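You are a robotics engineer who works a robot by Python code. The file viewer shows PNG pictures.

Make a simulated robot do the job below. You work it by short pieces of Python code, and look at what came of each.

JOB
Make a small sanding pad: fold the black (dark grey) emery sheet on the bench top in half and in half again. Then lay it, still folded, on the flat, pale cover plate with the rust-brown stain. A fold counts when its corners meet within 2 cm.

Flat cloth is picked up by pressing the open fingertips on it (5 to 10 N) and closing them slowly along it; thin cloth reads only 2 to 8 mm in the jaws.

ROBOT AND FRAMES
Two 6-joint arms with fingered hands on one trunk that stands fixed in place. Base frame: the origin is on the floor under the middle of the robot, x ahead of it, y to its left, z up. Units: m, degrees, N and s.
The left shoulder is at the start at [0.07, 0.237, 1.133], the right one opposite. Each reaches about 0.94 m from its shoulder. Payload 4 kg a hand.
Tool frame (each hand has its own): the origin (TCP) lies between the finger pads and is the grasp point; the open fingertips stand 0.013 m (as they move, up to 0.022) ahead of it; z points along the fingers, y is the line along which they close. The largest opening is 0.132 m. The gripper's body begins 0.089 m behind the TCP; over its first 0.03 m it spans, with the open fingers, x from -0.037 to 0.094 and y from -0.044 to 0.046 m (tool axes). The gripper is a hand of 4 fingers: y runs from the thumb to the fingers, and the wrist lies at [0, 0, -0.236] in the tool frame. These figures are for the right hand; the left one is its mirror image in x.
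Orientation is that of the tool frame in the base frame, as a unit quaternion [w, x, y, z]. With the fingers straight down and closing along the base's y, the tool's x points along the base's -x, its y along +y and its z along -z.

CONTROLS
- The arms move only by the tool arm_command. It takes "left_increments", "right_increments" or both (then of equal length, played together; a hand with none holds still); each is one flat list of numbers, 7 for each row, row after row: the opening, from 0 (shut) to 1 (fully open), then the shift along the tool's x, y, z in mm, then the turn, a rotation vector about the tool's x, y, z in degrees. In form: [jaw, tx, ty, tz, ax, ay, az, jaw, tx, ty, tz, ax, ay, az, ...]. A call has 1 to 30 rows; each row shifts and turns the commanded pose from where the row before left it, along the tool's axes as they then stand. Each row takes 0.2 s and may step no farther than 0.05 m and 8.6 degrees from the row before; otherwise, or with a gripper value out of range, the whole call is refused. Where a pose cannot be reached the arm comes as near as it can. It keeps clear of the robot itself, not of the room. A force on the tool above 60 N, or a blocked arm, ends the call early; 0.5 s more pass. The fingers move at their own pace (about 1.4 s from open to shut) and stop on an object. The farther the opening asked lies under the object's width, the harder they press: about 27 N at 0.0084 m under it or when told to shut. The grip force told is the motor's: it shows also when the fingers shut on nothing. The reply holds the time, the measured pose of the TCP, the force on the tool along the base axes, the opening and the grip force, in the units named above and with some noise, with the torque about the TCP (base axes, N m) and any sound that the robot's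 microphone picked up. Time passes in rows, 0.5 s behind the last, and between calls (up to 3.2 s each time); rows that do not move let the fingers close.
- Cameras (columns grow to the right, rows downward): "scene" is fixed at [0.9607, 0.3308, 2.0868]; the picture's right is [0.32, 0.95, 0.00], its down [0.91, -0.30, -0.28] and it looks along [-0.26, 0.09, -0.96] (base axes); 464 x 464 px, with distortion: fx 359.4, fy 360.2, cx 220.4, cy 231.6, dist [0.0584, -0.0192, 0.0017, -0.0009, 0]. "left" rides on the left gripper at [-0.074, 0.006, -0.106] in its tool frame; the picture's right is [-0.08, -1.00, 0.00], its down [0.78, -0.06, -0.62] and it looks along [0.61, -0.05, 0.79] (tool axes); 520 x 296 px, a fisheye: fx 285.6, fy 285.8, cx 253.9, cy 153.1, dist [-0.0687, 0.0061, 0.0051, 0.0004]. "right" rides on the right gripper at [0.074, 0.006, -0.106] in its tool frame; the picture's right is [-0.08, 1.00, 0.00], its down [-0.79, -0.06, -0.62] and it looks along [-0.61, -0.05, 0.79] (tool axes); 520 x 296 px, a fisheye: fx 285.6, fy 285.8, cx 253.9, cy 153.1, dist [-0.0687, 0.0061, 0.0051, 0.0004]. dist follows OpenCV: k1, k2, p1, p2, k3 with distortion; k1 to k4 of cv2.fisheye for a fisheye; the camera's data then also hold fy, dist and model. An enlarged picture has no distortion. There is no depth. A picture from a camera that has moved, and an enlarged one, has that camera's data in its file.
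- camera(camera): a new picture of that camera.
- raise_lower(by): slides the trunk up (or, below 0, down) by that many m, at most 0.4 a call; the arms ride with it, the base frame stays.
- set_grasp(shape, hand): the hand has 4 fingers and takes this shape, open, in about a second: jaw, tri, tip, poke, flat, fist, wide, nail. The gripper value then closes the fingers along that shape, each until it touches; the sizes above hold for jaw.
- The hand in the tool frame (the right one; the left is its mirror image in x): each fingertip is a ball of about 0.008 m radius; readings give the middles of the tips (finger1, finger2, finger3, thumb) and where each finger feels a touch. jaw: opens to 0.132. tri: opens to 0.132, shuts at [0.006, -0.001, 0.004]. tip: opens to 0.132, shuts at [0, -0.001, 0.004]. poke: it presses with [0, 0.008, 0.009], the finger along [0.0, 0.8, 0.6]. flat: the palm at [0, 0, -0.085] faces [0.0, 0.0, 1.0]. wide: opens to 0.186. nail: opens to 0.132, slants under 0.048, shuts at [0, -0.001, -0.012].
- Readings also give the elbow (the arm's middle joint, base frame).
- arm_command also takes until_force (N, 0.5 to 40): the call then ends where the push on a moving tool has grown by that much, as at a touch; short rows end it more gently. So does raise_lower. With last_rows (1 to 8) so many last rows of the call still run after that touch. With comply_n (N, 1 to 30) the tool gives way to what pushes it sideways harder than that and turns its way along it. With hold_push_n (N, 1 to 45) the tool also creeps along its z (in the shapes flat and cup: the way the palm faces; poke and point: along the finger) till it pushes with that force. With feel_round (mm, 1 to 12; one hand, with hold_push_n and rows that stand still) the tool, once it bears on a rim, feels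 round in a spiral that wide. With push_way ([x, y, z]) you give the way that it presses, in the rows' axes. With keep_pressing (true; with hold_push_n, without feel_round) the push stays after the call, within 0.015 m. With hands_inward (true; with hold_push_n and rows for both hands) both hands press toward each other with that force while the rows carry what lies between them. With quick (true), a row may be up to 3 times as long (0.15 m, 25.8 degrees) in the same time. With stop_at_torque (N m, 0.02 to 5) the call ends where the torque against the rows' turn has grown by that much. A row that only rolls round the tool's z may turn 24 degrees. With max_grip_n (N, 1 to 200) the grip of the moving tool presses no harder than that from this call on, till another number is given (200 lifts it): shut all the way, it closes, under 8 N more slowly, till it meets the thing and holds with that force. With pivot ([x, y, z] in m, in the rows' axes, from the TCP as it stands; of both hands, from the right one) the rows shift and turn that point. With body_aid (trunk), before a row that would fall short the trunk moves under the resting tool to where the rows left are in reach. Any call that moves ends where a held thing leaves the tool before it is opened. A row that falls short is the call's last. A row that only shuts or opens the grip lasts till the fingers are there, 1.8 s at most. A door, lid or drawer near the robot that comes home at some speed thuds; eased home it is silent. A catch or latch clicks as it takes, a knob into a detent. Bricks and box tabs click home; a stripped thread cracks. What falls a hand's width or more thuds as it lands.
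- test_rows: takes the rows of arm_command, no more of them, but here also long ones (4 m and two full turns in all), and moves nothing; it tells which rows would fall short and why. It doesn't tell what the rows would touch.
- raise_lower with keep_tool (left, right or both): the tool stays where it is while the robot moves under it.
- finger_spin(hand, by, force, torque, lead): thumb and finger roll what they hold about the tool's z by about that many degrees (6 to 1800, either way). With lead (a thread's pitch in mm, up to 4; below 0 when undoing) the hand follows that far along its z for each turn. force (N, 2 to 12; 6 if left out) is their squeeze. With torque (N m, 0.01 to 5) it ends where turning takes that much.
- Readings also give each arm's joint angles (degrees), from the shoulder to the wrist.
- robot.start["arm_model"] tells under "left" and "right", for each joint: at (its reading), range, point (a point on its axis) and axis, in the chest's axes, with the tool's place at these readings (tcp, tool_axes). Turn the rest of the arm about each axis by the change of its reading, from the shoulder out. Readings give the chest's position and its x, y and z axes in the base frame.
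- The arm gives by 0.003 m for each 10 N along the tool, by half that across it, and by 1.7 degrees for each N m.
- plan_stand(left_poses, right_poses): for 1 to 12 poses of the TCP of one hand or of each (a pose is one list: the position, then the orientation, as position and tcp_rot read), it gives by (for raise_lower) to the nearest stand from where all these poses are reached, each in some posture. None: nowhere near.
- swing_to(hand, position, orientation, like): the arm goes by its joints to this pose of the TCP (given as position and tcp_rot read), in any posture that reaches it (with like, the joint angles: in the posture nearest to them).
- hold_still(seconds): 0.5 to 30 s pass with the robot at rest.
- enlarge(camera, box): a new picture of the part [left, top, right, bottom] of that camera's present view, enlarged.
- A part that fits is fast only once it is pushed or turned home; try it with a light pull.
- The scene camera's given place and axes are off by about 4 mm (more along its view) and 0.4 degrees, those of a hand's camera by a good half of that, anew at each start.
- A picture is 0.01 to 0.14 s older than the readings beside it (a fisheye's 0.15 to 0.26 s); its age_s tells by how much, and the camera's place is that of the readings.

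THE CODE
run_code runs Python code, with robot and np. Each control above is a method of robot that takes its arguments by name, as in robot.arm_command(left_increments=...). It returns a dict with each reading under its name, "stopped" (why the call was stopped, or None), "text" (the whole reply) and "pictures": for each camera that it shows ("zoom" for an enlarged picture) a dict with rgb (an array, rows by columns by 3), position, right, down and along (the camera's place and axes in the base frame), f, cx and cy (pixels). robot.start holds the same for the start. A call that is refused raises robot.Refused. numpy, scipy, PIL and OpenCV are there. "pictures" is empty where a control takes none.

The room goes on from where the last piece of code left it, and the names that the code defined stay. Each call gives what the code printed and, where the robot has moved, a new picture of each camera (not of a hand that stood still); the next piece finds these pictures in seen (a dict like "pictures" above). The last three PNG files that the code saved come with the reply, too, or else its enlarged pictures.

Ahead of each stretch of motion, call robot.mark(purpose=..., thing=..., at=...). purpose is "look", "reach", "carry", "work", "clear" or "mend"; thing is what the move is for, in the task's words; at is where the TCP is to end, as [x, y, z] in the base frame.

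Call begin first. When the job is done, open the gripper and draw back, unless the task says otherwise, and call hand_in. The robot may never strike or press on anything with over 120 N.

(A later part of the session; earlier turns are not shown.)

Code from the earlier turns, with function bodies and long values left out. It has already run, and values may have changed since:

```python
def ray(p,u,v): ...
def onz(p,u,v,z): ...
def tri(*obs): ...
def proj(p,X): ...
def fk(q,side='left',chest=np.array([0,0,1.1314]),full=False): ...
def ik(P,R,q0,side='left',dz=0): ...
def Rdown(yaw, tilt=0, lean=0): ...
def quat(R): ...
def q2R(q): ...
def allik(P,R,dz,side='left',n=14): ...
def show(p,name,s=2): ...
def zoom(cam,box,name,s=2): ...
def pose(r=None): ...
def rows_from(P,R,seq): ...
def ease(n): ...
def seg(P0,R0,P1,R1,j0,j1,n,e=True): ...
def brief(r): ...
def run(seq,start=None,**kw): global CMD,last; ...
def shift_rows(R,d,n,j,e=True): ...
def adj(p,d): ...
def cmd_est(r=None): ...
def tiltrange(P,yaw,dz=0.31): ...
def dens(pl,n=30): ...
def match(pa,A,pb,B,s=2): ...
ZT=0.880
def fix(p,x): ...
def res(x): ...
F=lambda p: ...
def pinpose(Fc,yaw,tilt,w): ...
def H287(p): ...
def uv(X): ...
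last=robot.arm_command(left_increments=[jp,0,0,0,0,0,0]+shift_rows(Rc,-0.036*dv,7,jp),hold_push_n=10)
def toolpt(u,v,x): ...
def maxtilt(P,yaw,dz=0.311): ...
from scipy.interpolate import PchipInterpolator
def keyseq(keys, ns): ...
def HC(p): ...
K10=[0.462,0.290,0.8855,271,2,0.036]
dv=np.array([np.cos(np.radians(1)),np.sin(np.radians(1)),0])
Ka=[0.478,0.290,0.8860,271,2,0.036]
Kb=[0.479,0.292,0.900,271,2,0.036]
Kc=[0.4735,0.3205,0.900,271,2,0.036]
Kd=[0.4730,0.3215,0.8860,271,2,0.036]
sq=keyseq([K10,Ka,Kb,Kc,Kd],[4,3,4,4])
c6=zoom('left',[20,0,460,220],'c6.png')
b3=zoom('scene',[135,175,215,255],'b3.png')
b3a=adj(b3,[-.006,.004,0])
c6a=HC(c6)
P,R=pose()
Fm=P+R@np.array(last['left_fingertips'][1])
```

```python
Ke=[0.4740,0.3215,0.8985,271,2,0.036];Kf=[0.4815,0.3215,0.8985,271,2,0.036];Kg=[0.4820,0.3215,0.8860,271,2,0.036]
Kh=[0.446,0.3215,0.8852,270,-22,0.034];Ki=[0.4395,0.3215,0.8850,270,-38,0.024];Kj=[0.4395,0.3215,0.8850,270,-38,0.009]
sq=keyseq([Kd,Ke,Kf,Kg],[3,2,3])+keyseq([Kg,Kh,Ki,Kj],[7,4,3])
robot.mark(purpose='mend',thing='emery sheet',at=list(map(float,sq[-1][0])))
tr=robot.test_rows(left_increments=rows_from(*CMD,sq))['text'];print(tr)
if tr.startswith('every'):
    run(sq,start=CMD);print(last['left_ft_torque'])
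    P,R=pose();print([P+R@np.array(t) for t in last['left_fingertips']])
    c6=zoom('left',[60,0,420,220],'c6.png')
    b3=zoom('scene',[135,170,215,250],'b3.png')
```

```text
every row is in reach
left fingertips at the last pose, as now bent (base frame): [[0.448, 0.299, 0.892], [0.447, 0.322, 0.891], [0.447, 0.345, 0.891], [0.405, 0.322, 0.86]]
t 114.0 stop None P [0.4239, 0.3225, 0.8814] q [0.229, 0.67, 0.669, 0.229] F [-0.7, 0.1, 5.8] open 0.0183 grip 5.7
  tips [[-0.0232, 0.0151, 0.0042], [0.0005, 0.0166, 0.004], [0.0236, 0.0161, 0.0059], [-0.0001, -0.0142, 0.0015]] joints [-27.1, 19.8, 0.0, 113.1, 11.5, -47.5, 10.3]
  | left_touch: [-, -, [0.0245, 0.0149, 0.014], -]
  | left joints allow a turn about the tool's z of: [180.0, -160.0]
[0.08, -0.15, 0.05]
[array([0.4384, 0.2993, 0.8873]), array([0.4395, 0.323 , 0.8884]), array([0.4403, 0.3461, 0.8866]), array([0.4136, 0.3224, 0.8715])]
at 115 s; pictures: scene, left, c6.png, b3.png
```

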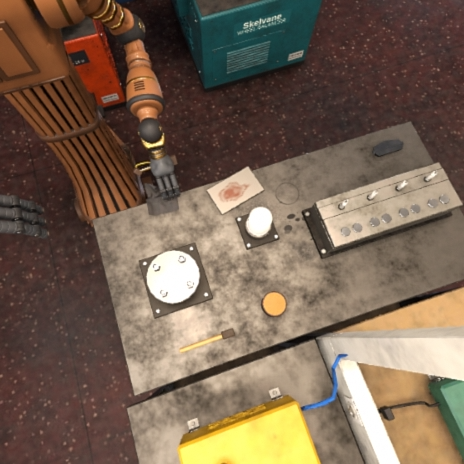

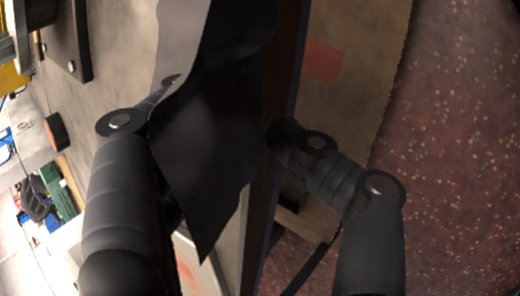

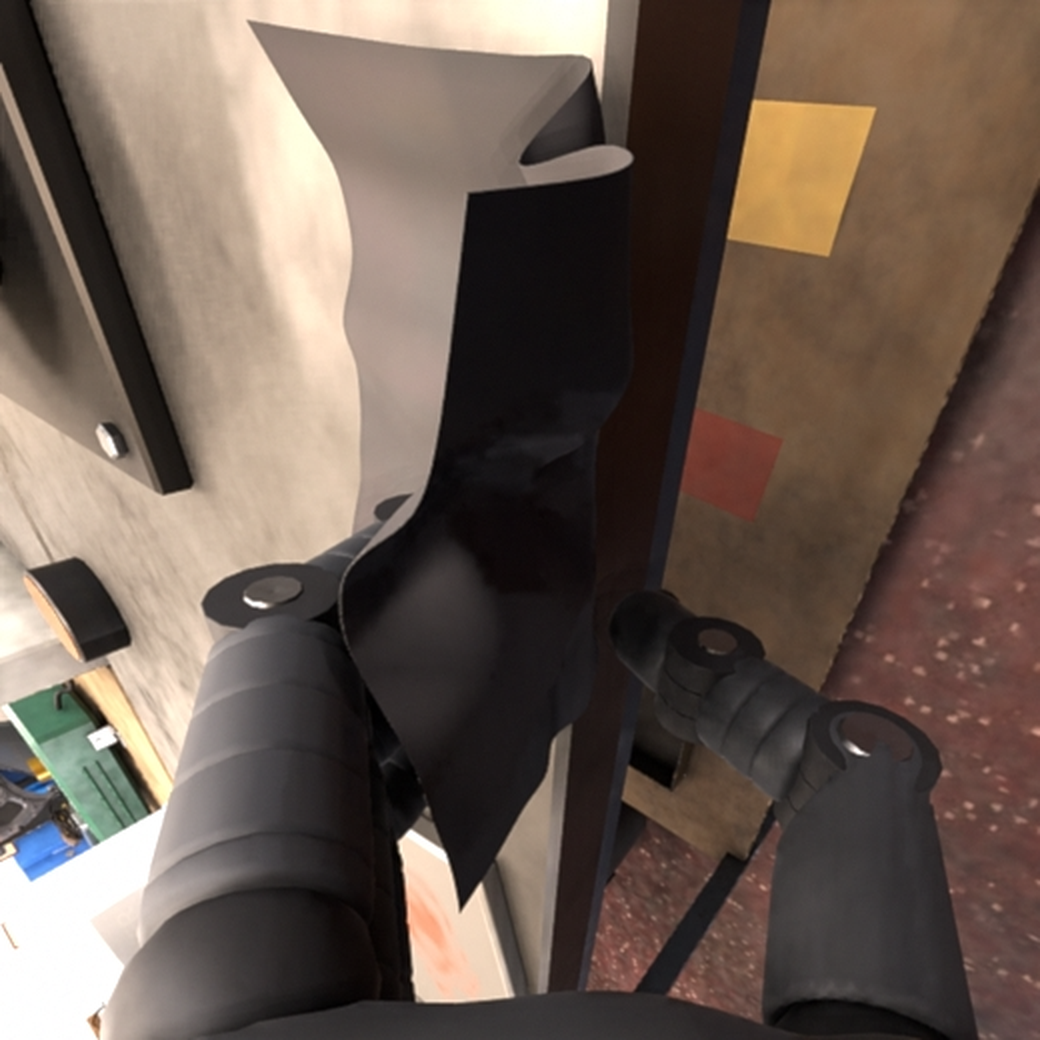

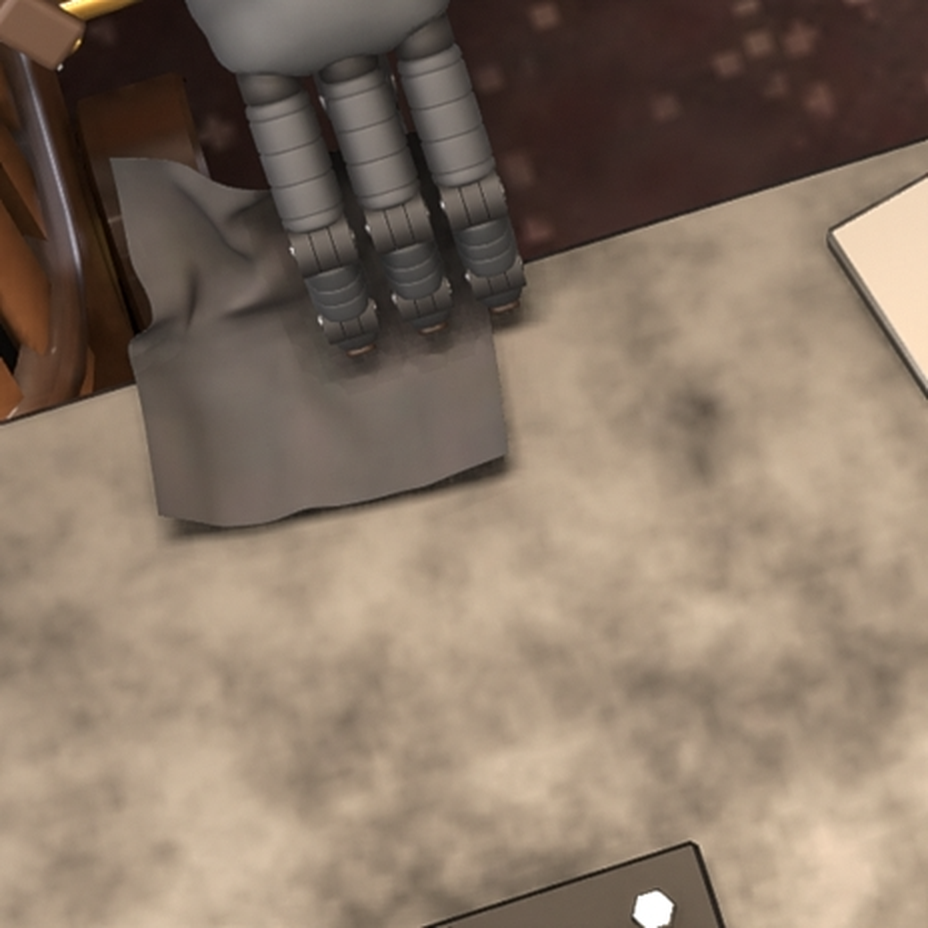

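```python
last=robot.hold_still(seconds=0.5);brief(last)
P,R=pose();print([P+R@np.array(t) for t in last['left_fingertips']])
c7=zoom('left',[210,90,340,220],'c7.png')
c7a=HC(c7)
for X in [(0.4345,0.3225,.88),(0.430,0.3225,.876),(0.425,0.3225,.88),(0.42,0.3225,.88),(0.425,0.34,.88),(0.42,0.34,.88)]: print(X,proj(c7a,X)*2)
```

```text
t 115.3 stop None P [0.4249, 0.3234, 0.8841] q [0.232, 0.669, 0.669, 0.228] F [0.9, 0.9, 6.4] open 0.013 grip 5.1
  tips [[-0.0226, 0.0151, 0.0058], [0.0001, 0.0149, 0.0051], [0.0235, 0.015, 0.0047], [0.0012, -0.0108, 0.002]] joints [-27.2, 20.0, 0.0, 113.3, 11.7, -47.4, 10.4]
  | left_mean force: [0.36, 0.8, 5.75]
  | left_touch: [-, -, [0.0247, 0.0131, 0.0143], -]
[array([0.4403, 0.3008, 0.8889]), array([0.4398, 0.3235, 0.8892]), array([0.4397, 0.3469, 0.8895]), array([0.4176, 0.3246, 0.8759])]
(0.4345, 0.3225, 0.88) [313.1762 299.7282]
(0.43, 0.3225, 0.876) [407.109  302.6315]
(0.425, 0.3225, 0.88) [433.4753 358.6533]
(0.42, 0.3225, 0.88) [499.9439 391.211 ]
(0.425, 0.34, 0.88) [406.4568 576.7031]
(0.42, 0.34, 0.88) [467.4633 610.2565]
at 115 s; pictures: scene, c7.png
```

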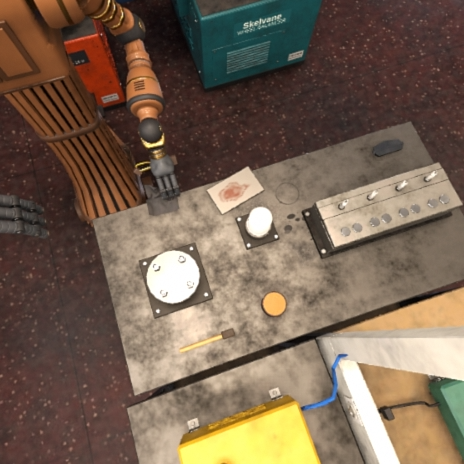

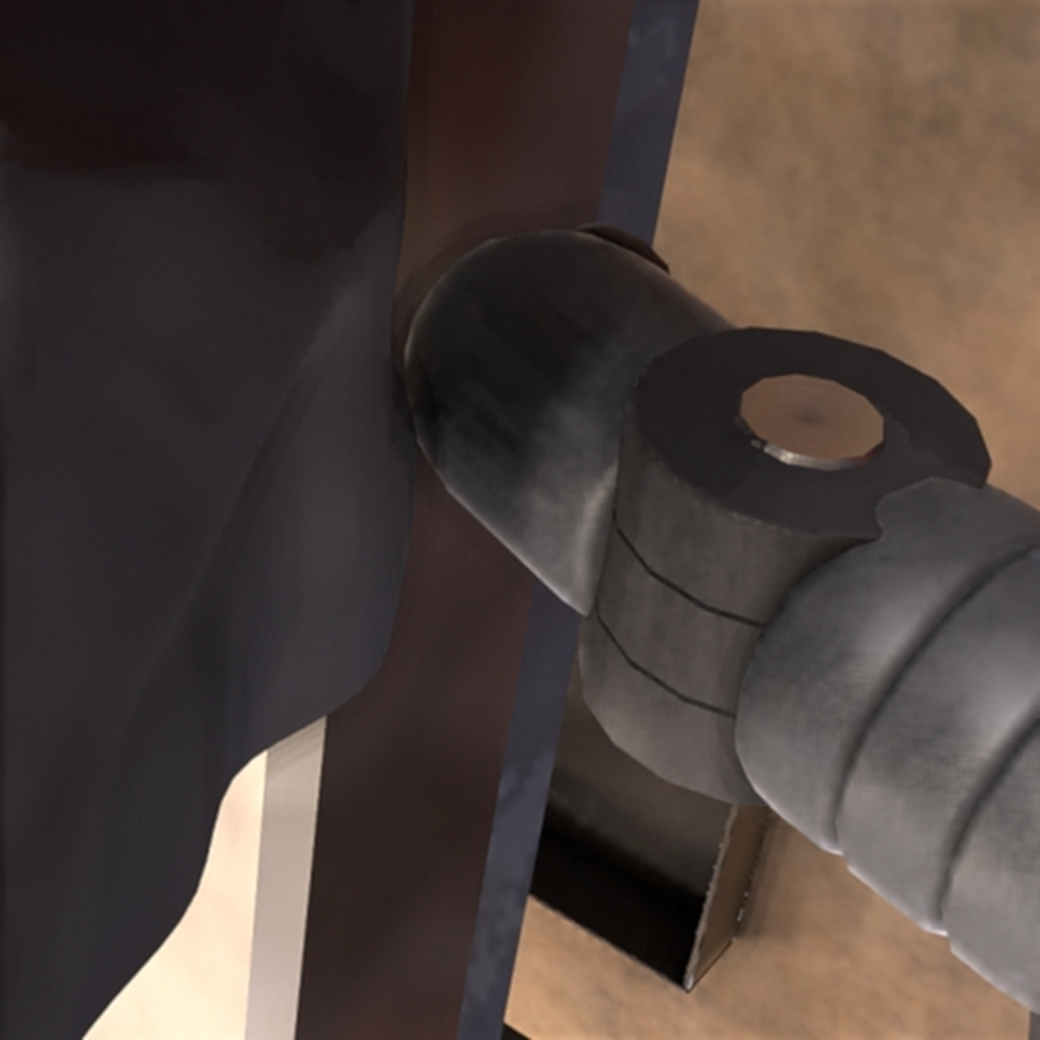

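```python
Kk=[0.4400,0.3215,0.8850,270,-14,0.004];Kl=[0.456,0.3215,0.8855,272,15,0.003]
sq=keyseq([Kj,Kk,Kl],[6,7])
robot.mark(purpose='mend',thing='emery sheet',at=list(map(float,sq[-1][0])))
tr=robot.test_rows(left_increments=rows_from(*CMD,sq))['text'];print(tr)
if tr.startswith('every'):
    run(sq,start=CMD);print(last['left_ft_torque'])
    P,R=pose();print([P+R@np.array(t) for t in last['left_fingertips']])
    c6=zoom('left',[60,0,420,220],'c6.png')
    b3=zoom('scene',[135,170,215,250],'b3.png')
```

```text
every row is in reach
left fingertips at the last pose, as now bent (base frame): [[0.46, 0.3, 0.883], [0.459, 0.323, 0.883], [0.458, 0.346, 0.883], [0.435, 0.322, 0.892]]
t 118.5 stop None P [0.4463, 0.322, 0.894] q [-0.091, 0.689, 0.713, -0.095] F [0.1, -0.6, 7.2] open 0.0047 grip 7.3
  tips [[-0.0231, 0.0049, 0.0034], [-0.0005, 0.0089, 0.0035], [0.0234, 0.0051, 0.0039], [-0.0004, -0.0081, 0.0017]] joints [10.7, 12.4, 0.0, 87.1, 12.8, -113.0, 1.3]
  | left joints allow a turn about the tool's z of: [170.0, -170.0]
[-0.03, -0.06, 0.02]
[array([0.4509, 0.299 , 0.8895]), array([0.454 , 0.3218, 0.8883]), array([0.4494, 0.3455, 0.8889]), array([0.4381, 0.3213, 0.8945])]
at 119 s; pictures: scene, left, c6.png, b3.png
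```

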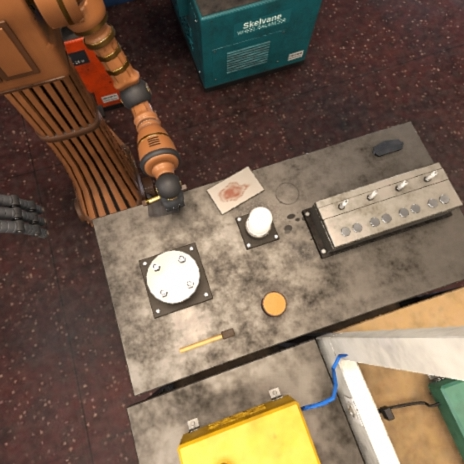

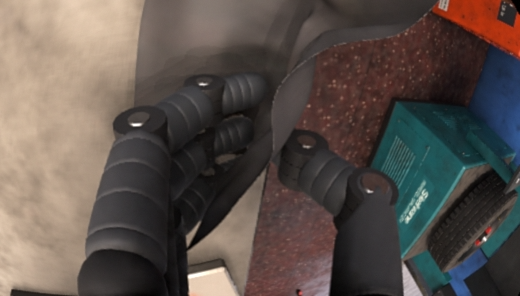

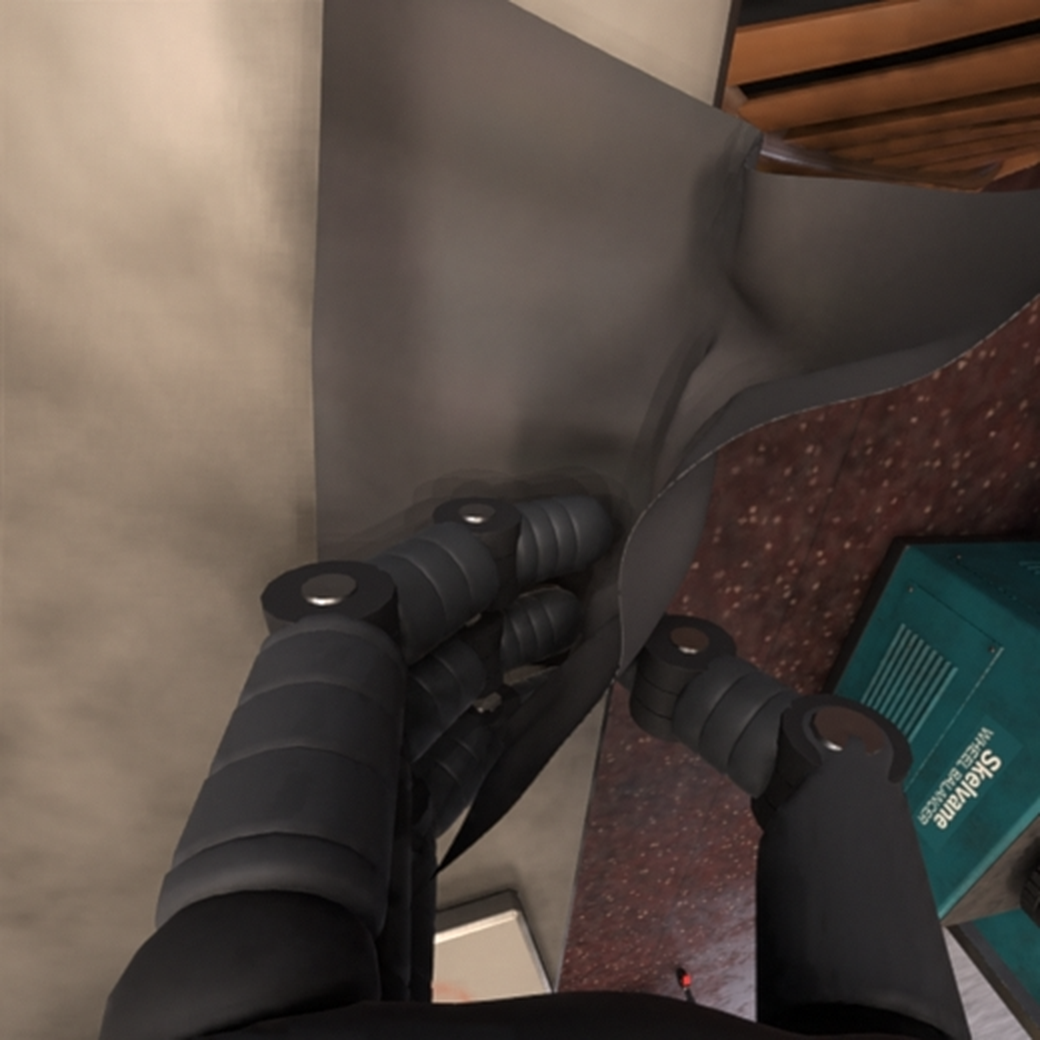

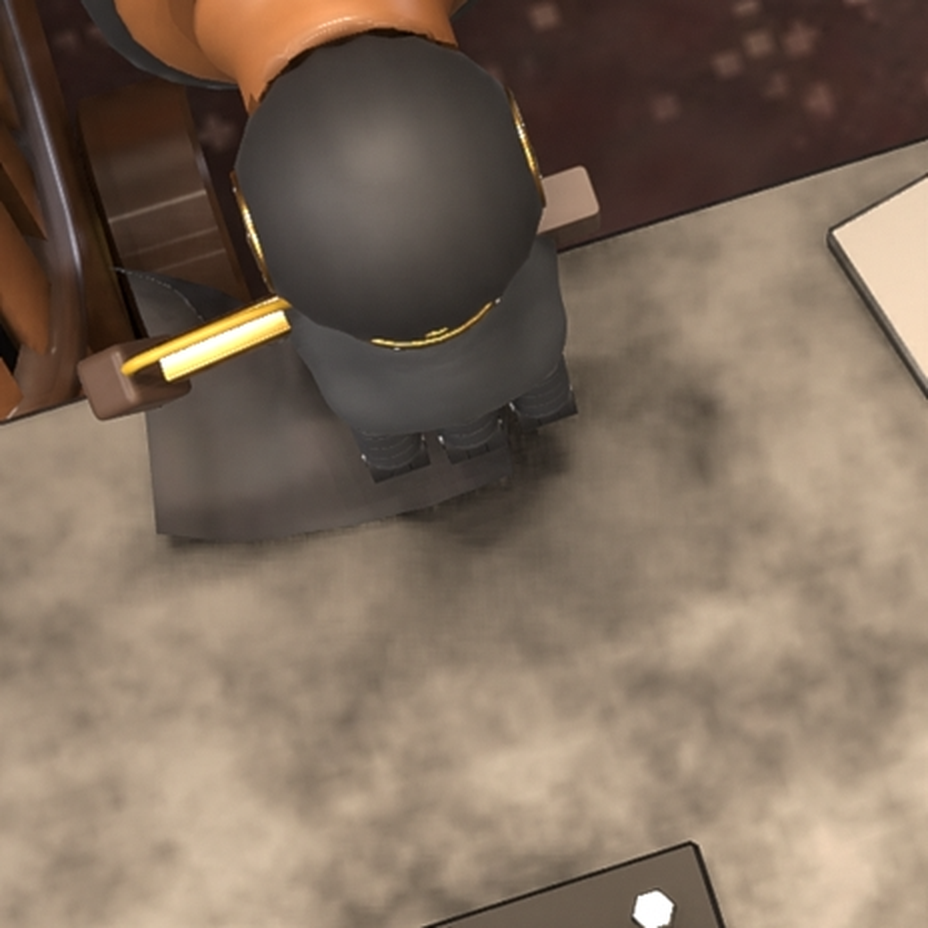

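```python
c7=zoom('left',[60,0,500,60],'c7.png');c7a=HC(c7);c6a=HC(c6);b3a=adj(b3,[-.006,.004,0])
P,R=pose();Fm=P+R@np.array(last['left_fingertips'][1]);print(Fm)
for z in (.882,.89):
    print(z,'hinge',[uv(onz(c6a,u/2,v/2,z)) for u,v in [(755,135),(735,280),(690,380),(640,490)]])
    print('far',[uv(onz(c6a,u/2,v/2,z)) for u,v in [(324,0),(314,300),(318,560)]])
    print('FR',uv(onz(b3a,156/2,532/2,z)),'FL',uv(onz(b3a,510/2,477/2,z)))
```

```text
[0.454  0.3218 0.8883]
0.882 hinge [array([-0.0293, -0.0857,  0.002 ]), array([-0.0313, -0.0666,  0.002 ]), array([-0.0262, -0.0498,  0.002 ]), array([-0.0194, -0.0277,  0.002 ])]
far [array([ 0.0332, -0.0913,  0.002 ]), array([ 0.0401, -0.059 ,  0.002 ]), array([ 0.0473, -0.0142,  0.002 ])]
FR [ 0.032  -0.0987  0.002 ] FL [0.051  0.0081 0.002 ]
0.89 hinge [array([-0.0252, -0.0848,  0.01  ]), array([-0.027, -0.067,  0.01 ]), array([-0.0223, -0.0515,  0.01  ]), array([-0.016, -0.031,  0.01 ])]
far [array([ 0.0329, -0.0901,  0.01  ]), array([ 0.0393, -0.06  ,  0.01  ]), array([ 0.046 , -0.0184,  0.01  ])]
FR [ 0.0351 -0.0981  0.01  ] FL [0.054  0.0081 0.01  ]
at 119 s; pictures: c7.png
```

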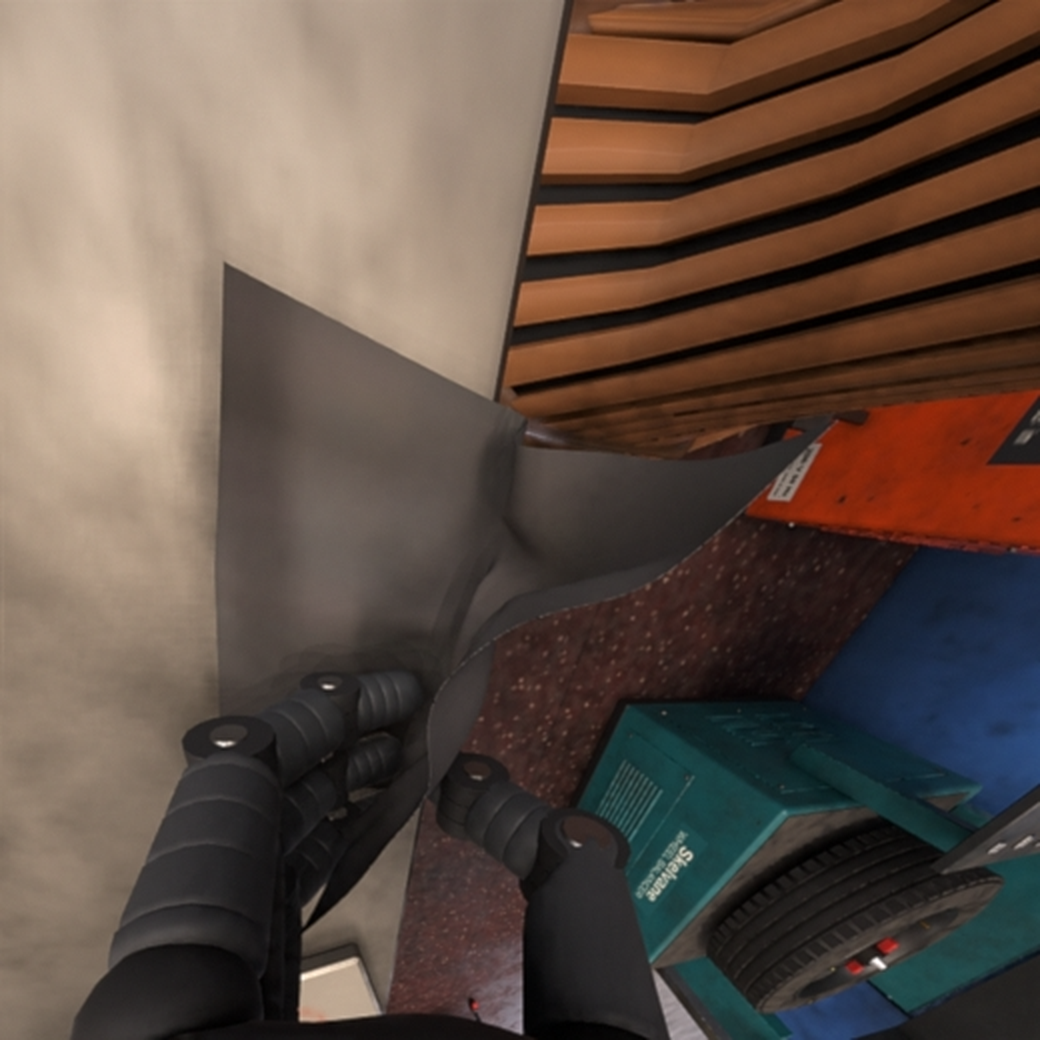

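```python
Km=[0.466,0.305,0.8855,320,15,0.004];Kn=[0.466,0.288,0.8858,370,15,0.006];Ko=[0.466,0.289,0.8860,370,15,0.035]
sq=keyseq([Kl,Km,Kn,Ko],[8,8,4])
robot.mark(purpose='work',thing='emery sheet',at=list(map(float,sq[-1][0])))
tr=robot.test_rows(left_increments=rows_from(*CMD,sq))['text'];print(tr)
if tr.startswith('every'):
    run(sq,start=CMD);print(last['left_ft_torque'])
    P,R=pose();print([P+R@np.array(t) for t in last['left_fingertips']])
    c6=zoom('left',[40,0,460,120],'c6.png')
    b3=zoom('scene',[135,170,215,250],'b3.png')
```

```text
every row is in reach
left fingertips at the last pose, as now bent (base frame): [[0.49, 0.275, 0.892], [0.466, 0.275, 0.891], [0.444, 0.267, 0.892], [0.469, 0.259, 0.896]]
t 123.1 stop None P [0.4683, 0.2648, 0.9005] q [0.01, -0.085, 0.988, -0.128] F [-0.3, -3.0, 11.1] open 0.0433 grip 0.1
  tips [[-0.023, 0.0323, 0.0041], [0.0003, 0.0311, 0.0039], [0.0231, 0.0305, 0.0038], [-0.0003, -0.0274, 0.0036]] joints [2.8, 14.9, 0.0, 97.5, 29.7, -97.0, 103.9]
  | left_touch: [-, -, [0.022, 0.0317, 0.0134], -]
  | left joints allow a turn about the tool's z of: [270.0, -60.0]
[0.27, -0.03, 0.03]
[array([0.4858, 0.2985, 0.8883]), array([0.463 , 0.2934, 0.8888]), array([0.4407, 0.289 , 0.8891]), array([0.4733, 0.2378, 0.904 ])]
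at 124 s; pictures: scene, left, c6.png, b3.png
```

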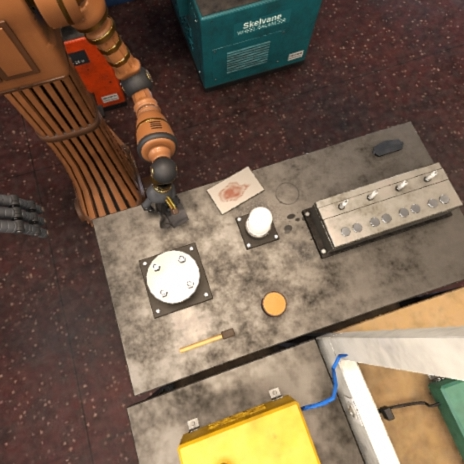

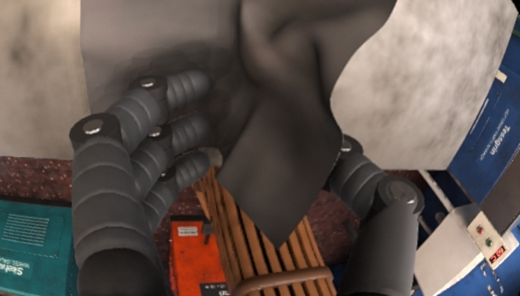

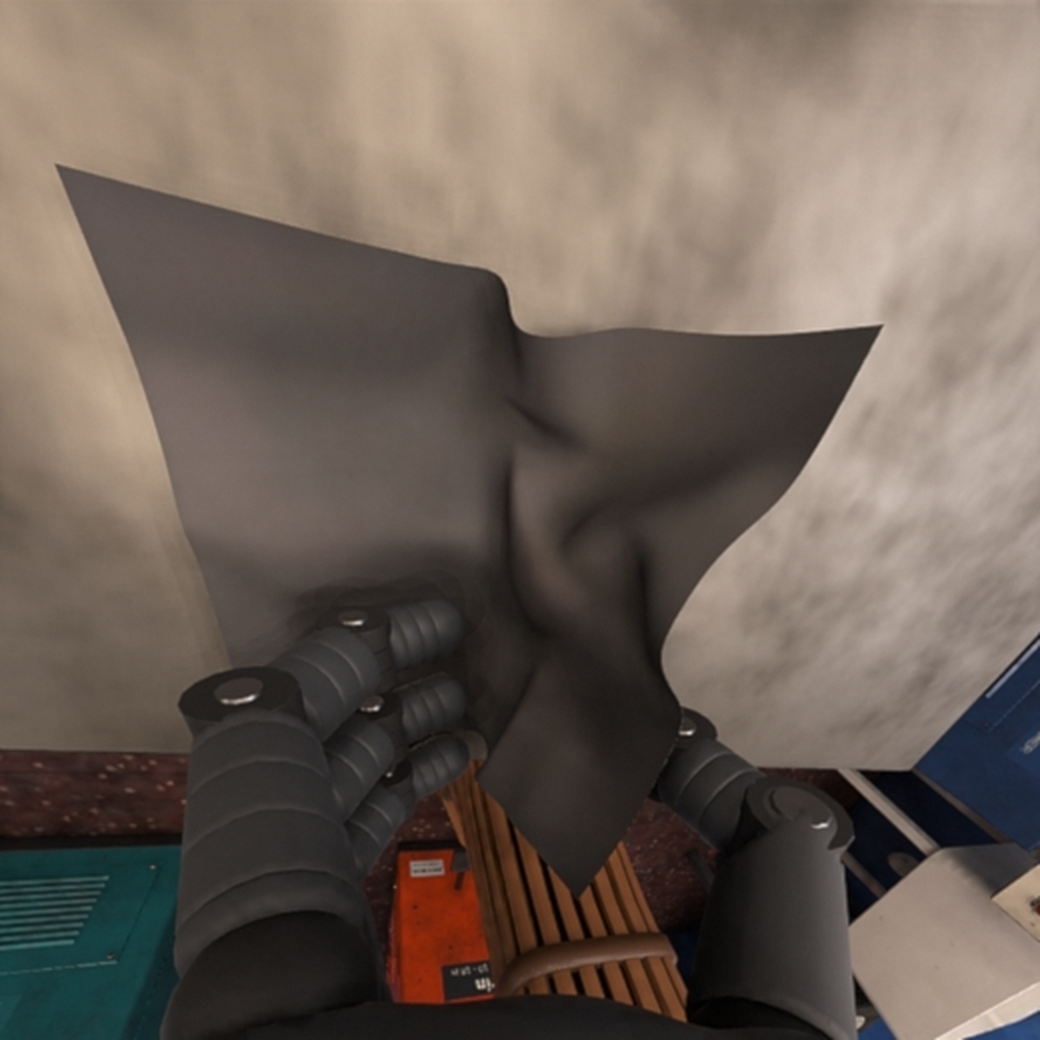

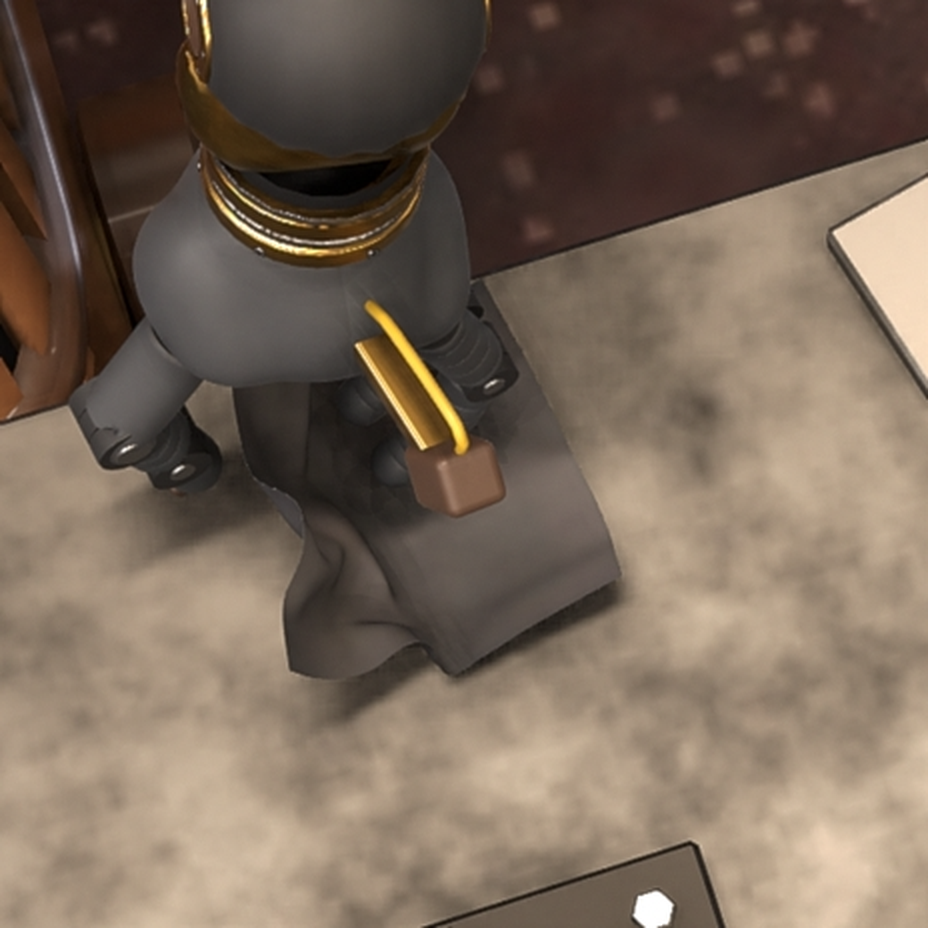

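```python
b3a=adj(b3,[-.006,.004,0]);c6a=HC(c6)
for n,t in dict(FR=tri((b3a,622/2,575/2),(c6a,55/2,163/2)),valley=tri((b3a,455/2,675/2),(c6a,497/2,272/2)),crest=tri((b3a,418/2,643/2),(c6a,530/2,335/2)),NR=tri((b3a,289/2,669/2),(c6a,884/2,324/2)),groove=tri((b3a,302/2,520/2),(c6a,662/2,660/2))).items(): print(n,t)
print('FL',onz(b3a,483/2,281/2,.887),'far',onz(b3a,560/2,425/2,.887))
print('hinge',[onz(c6a,u/2,v/2,.882) for u,v in [(500,400),(505,480),(505,570),(490,700)]])
for z in (.93,.94,.95):print('NL',onz(c6a,580/2,898/2,z))
print('leftkink',onz(c6a,478/2,775/2,.9))
```

```text
FR (array([0.5473, 0.3552, 0.8906]), [0.0019, 0.0019])
valley (array([0.5564, 0.2951, 0.8721]), [0.0016, 0.0016])
crest (array([0.5476, 0.2885, 0.8852]), [0.001, 0.001])
NR (array([0.5577, 0.2523, 0.9318]), [0.0021, 0.0021])
groove (array([0.5149, 0.2707, 0.9427]), [0.0058, 0.0058])
FL [0.4428 0.3412 0.887 ] far [0.4955 0.35   0.887 ]
hinge [array([0.5358, 0.2907, 0.882 ]), array([0.5213, 0.2865, 0.882 ]), array([0.5008, 0.2822, 0.882 ]), array([0.4599, 0.2786, 0.882 ])]
NL [0.4202 0.2511 0.93  ]
NL [0.4366 0.26   0.94  ]
NL [0.453 0.269 0.95 ]
leftkink [0.444  0.2826 0.9   ]
at 124 s; pictures: none, as the robot has not moved
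```

```python
Kp=[0.467,0.293,0.8990,370,12,0.055];Kq=[0.522,0.2975,0.9000,368,12,0.060];Kr=[0.5255,0.2955,0.8858,368,12,0.058]
Ks=[0.5255,0.297,0.8858,367,32,0.030];Kt=[0.5255,0.300,0.8865,366,45,0.004]
sq=keyseq([Ko,Kp,Kq,Kr],[3,6,4])
robot.mark(purpose='work',thing='emery sheet',at=list(map(float,sq[-1][0])))
run(sq,start=CMD);print(last['left_ft_torque'])
P,R=pose();print([P+R@np.array(t) for t in last['left_fingertips']])
c6=zoom('left',[40,0,460,200],'c6.png')
b3=zoom('scene',[135,170,215,250],'b3.png')
```

```text
t 126.5 stop None P [0.5289, 0.2616, 0.9004] q [0.004, -0.072, 0.992, -0.101] F [-1.3, 0.8, 10.5] open 0.0578 grip 0.2
  tips [[-0.023, 0.0357, 0.0052], [0.0001, 0.037, 0.0045], [0.0223, 0.037, 0.0054], [0.0001, -0.039, 0.0047]] joints [13.4, 10.2, 0.0, 85.8, 21.7, -98.1, 99.4]
  | left joints allow a turn about the tool's z of: [270.0, -70.0]
[0.34, 0.11, 0.04]
[array([0.5467, 0.2985, 0.888 ]), array([0.5236, 0.2965, 0.8886]), array([0.5017, 0.2932, 0.8878]), array([0.5344, 0.2228, 0.9036])]
at 127 s; pictures: scene, left, c6.png, b3.png
```

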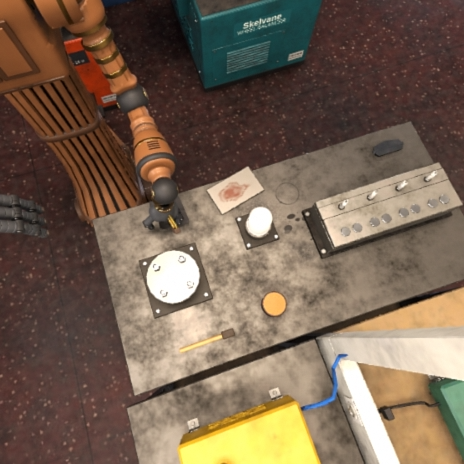

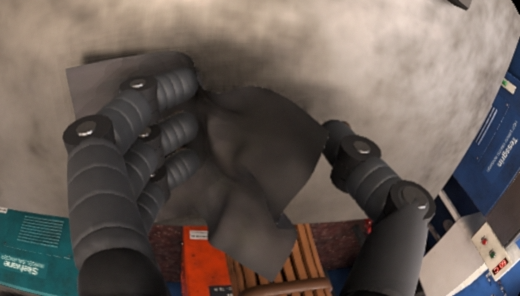

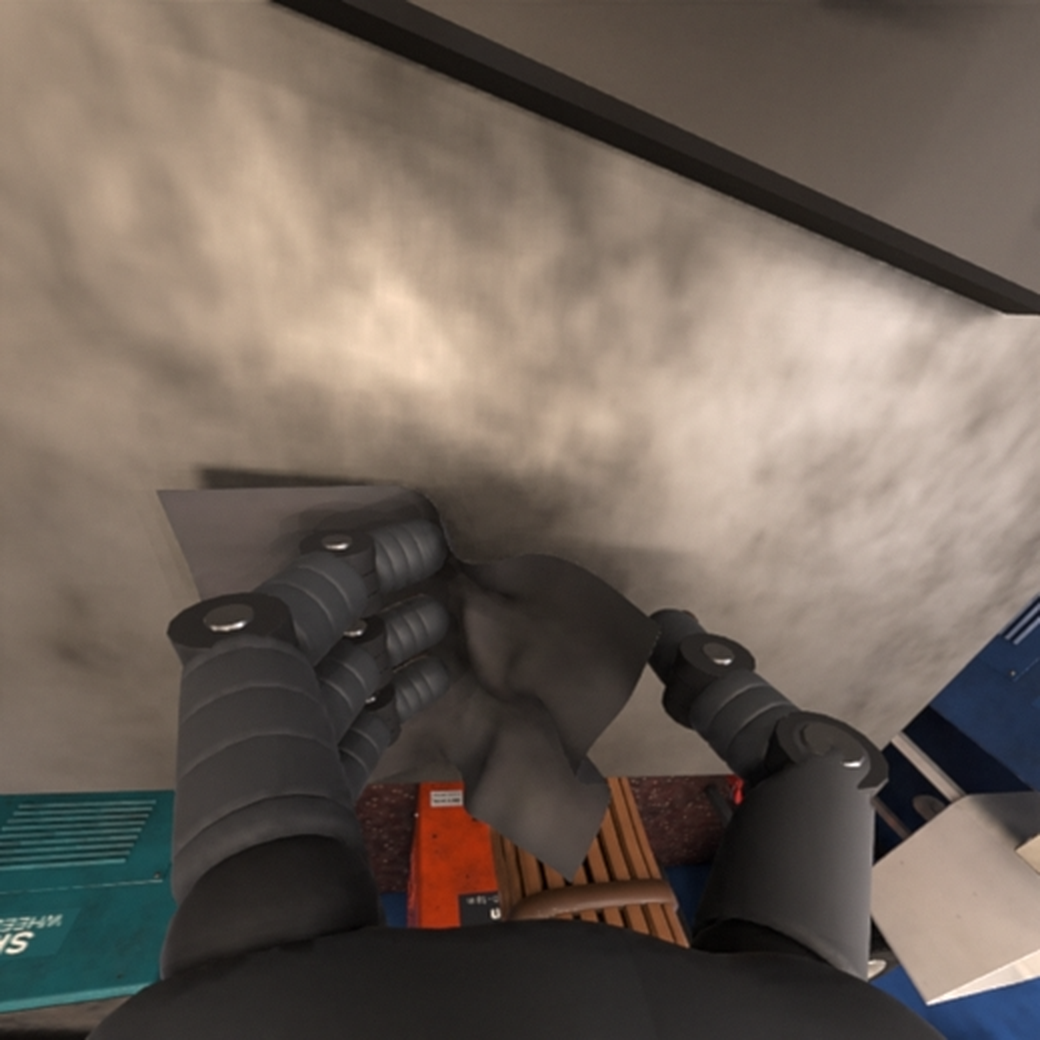

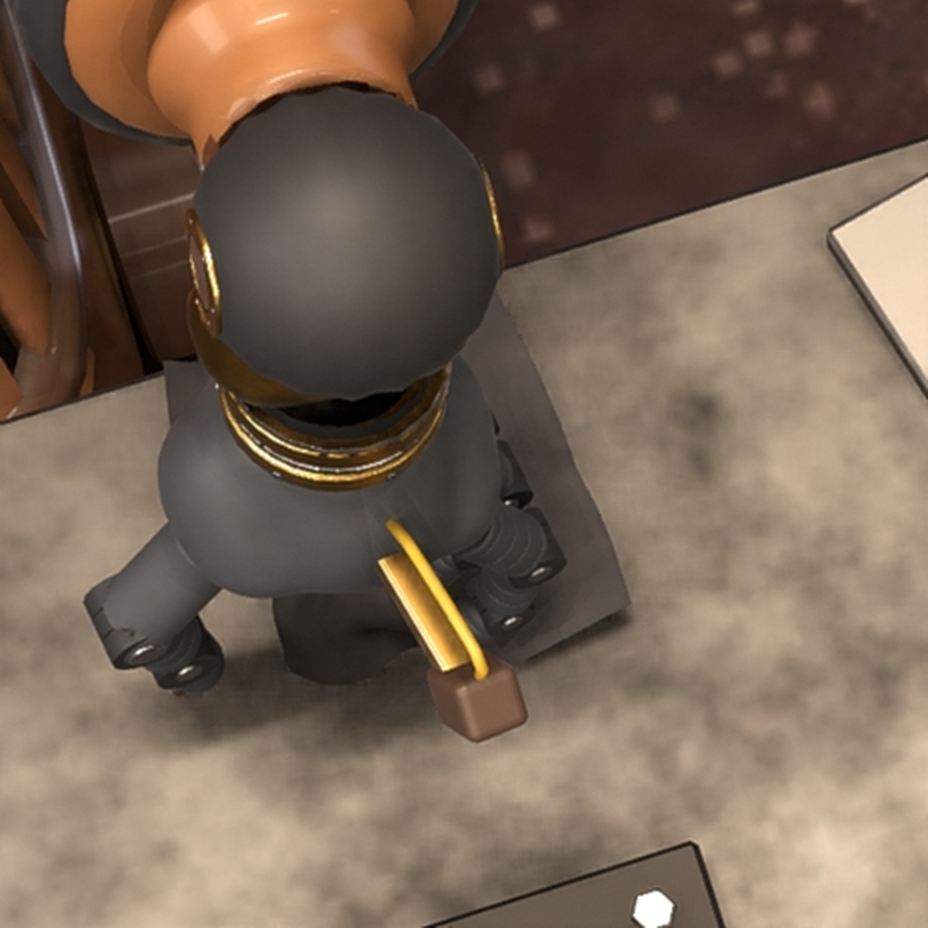

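```python
sq=keyseq([Kr,Ks,Kt],[6,7])
robot.mark(purpose='work',thing='emery sheet',at=list(map(float,sq[-1][0])))
tr=robot.test_rows(left_increments=rows_from(*CMD,sq))['text'];print(tr)
if tr.startswith('every'):
    run(sq,start=CMD);print(last['left_ft_torque'])
    P,R=pose();print([P+R@np.array(t) for t in last['left_fingertips']])
    c6=zoom('left',[40,0,460,200],'c6.png')
    b3=zoom('scene',[150,180,210,240],'b3.png')
```

```text
every row is in reach
left fingertips at the last pose, as now bent (base frame): [[0.543, 0.321, 0.866], [0.521, 0.32, 0.866], [0.498, 0.317, 0.866], [0.527, 0.267, 0.92]]
t 129.8 stop None P [0.5228, 0.2958, 0.9003] q [0.018, -0.052, 0.924, -0.38] F [-2.3, -1.7, 11.3] open 0.0041 grip 7.9
  tips [[-0.0235, 0.0036, 0.0028], [0.0002, 0.0088, 0.0062], [0.0233, 0.0036, 0.0021], [0.0, -0.0046, 0.0]] joints [14.1, 25.6, 0.0, 66.6, 69.5, -87.7, 82.7]
  | left_touch: [-, [0.0001, 0.0309, -0.0026], -, -]
  | left joints allow a turn about the tool's z of: [250.0, -90.0]
[0.25, 0.07, 0.05]
[array([0.5461, 0.299 , 0.8956]), array([0.5223, 0.2977, 0.8897]), array([0.4995, 0.2943, 0.8964]), array([0.5232, 0.2926, 0.9035])]
at 130 s; pictures: scene, left, c6.png, b3.png
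```

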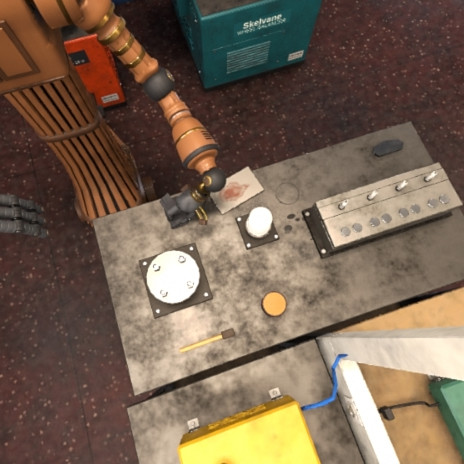

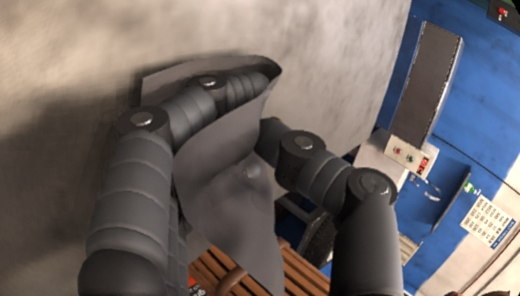

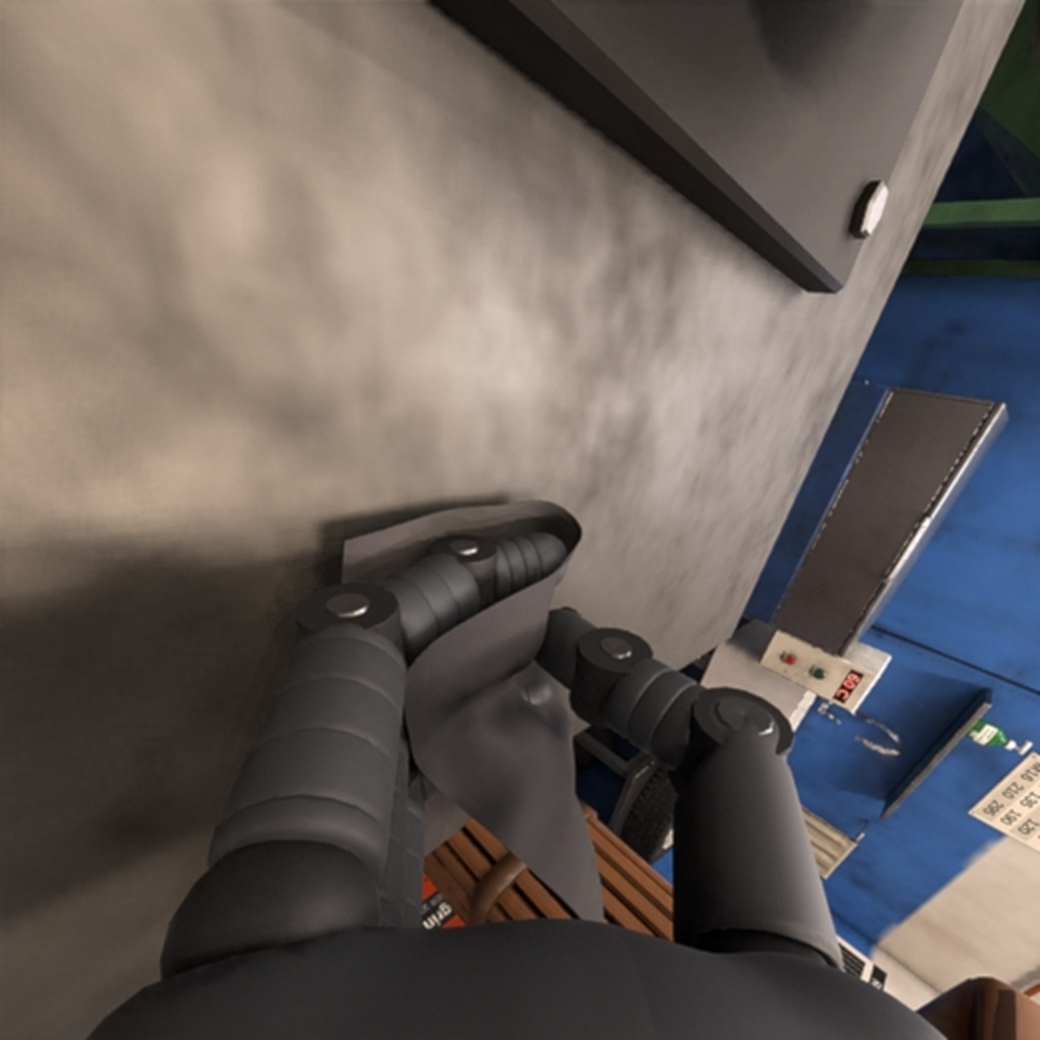

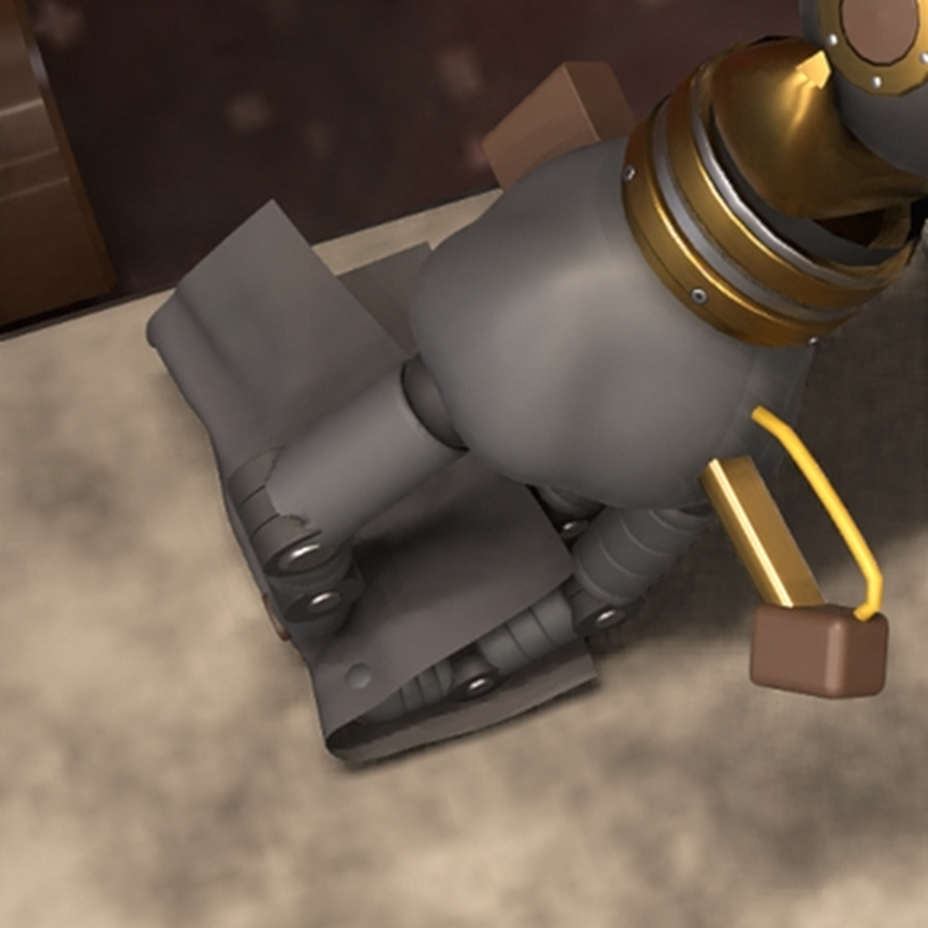

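```python
b3a=adj(b3,[-.006,.004,0]);c6a=HC(c6)
print('FR',tri((b3a,598/2,675/2),(c6a,345/2,540/2)))
print('spineR',tri((b3a,328/2,745/2),(c6a,580/2,528/2)))
for n,(u,v),zs in [('NR',(575,570),(.905,.915,.925)),('NL',(272,199),(.93,.94)),('FL',(428,243),(.885,)),('spineL',(148,330),(.885,.895)),('spineM',(240,540),(.89,))]:
    print(n,[onz(b3a,u/2,v/2,z) for z in zs])
print([proj(c6a,onz(b3a,575/2,570/2,z))*2 for z in (.905,.915,.925)])
```

```text
FR (array([0.5593, 0.35  , 0.8896]), [0.0032, 0.0032])
spineR (array([0.5568, 0.2876, 0.894 ]), [0.0037, 0.0037])
NR [array([0.5425, 0.3516, 0.905 ]), array([0.546 , 0.3514, 0.915 ]), array([0.5495, 0.3513, 0.925 ])]
NL [array([0.4464, 0.3126, 0.93  ]), array([0.4508, 0.3128, 0.94  ])]
FL [array([0.4486, 0.3429, 0.885 ])]
spineL [array([0.4487, 0.2757, 0.885 ]), array([0.4529, 0.2762, 0.895 ])]
spineM [array([0.5064, 0.2819, 0.89  ])]
[array([383.3352, 642.8706]), array([415.3256, 652.9523]), array([454.1521, 665.1885])]
at 130 s; pictures: none, as the robot has not moved
```

```python
def thumbpose(Tc,yaw,tilt,w):
    R=Rdown(yaw,tilt);return np.array(Tc)-R@np.array([0,-0.010-w/2,0.0035]),R,w/0.132
def tkeyseq(keys,ns):
    t=np.r_[0,np.cumsum(ns)];K=np.array(keys,float)
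    f=PchipInterpolator(np.r_[-1,t,t[-1]+1],np.vstack([K[0],K,K[-1]]),axis=0)
    return [thumbpose(k[:3],k[3],k[4],k[5]) for k in f(np.arange(1,t[-1]+1))]
Pc,Rc=CMD;T0=[*(Pc+Rc@np.array([0,-0.012,0.0035])),366,45,0.004];print(T0)
T1=[0.5255,0.293,0.9085,366,30,0.015];T2=[0.525,0.296,0.908,366,15,0.042];T3=[0.525,0.297,0.905,366,8,0.075];T4=[0.525,0.297,0.8868,366,-6,0.075]
sq=tkeyseq([T0,T1,T2,T3,T4],[4,4,4,7])
robot.mark(purpose='work',thing='emery sheet',at=list(map(float,sq[-1][0])))
tr=robot.test_rows(left_increments=rows_from(*CMD,sq))['text'];print(tr)
if tr.startswith('every'):
    run(sq,start=CMD);print(last['left_ft_torque'])
    P,R=pose();print([P+R@np.array(t) for t in last['left_fingertips']])
    c6=zoom('left',[40,0,460,200],'c6.png')
    b3=zoom('scene',[150,180,210,240],'b3.png')
```

```text
[np.float64(0.5270152120966731), np.float64(0.2855837198868052), np.float64(0.9031170093578839), 366, 45, 0.004]
every row is in reach
left fingertips at the last pose, as now bent (base frame): [[0.54, 0.352, 0.891], [0.516, 0.354, 0.889], [0.494, 0.347, 0.89], [0.518, 0.338, 0.893]]
t 134.3 stop None P [0.5184, 0.3423, 0.8976] q [-0.004, -0.053, 0.998, 0.042] F [-1.2, 0.8, 11.0] open 0.0759 grip 0.0
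  tips [[-0.0232, 0.0459, 0.0056], [-0.0002, 0.0454, 0.0047], [0.022, 0.0456, 0.0047], [-0.0001, -0.0467, 0.0042]] joints [13.1, 12.1, 0.0, 85.8, 7.0, -99.7, 94.3]
  | left_touch: [-, -, -, [-0.0018, -0.0518, 0.0127]]
  | left joints allow a turn about the tool's z of: [260.0, -70.0]
[-0.53, -0.06, -0.03]
[array([0.5366, 0.3907, 0.8958]), array([0.5138, 0.3877, 0.8967]), array([0.4917, 0.3855, 0.8968]), array([0.5234, 0.2964, 0.8895])]
at 134 s; pictures: scene, left, c6.png, b3.png
```

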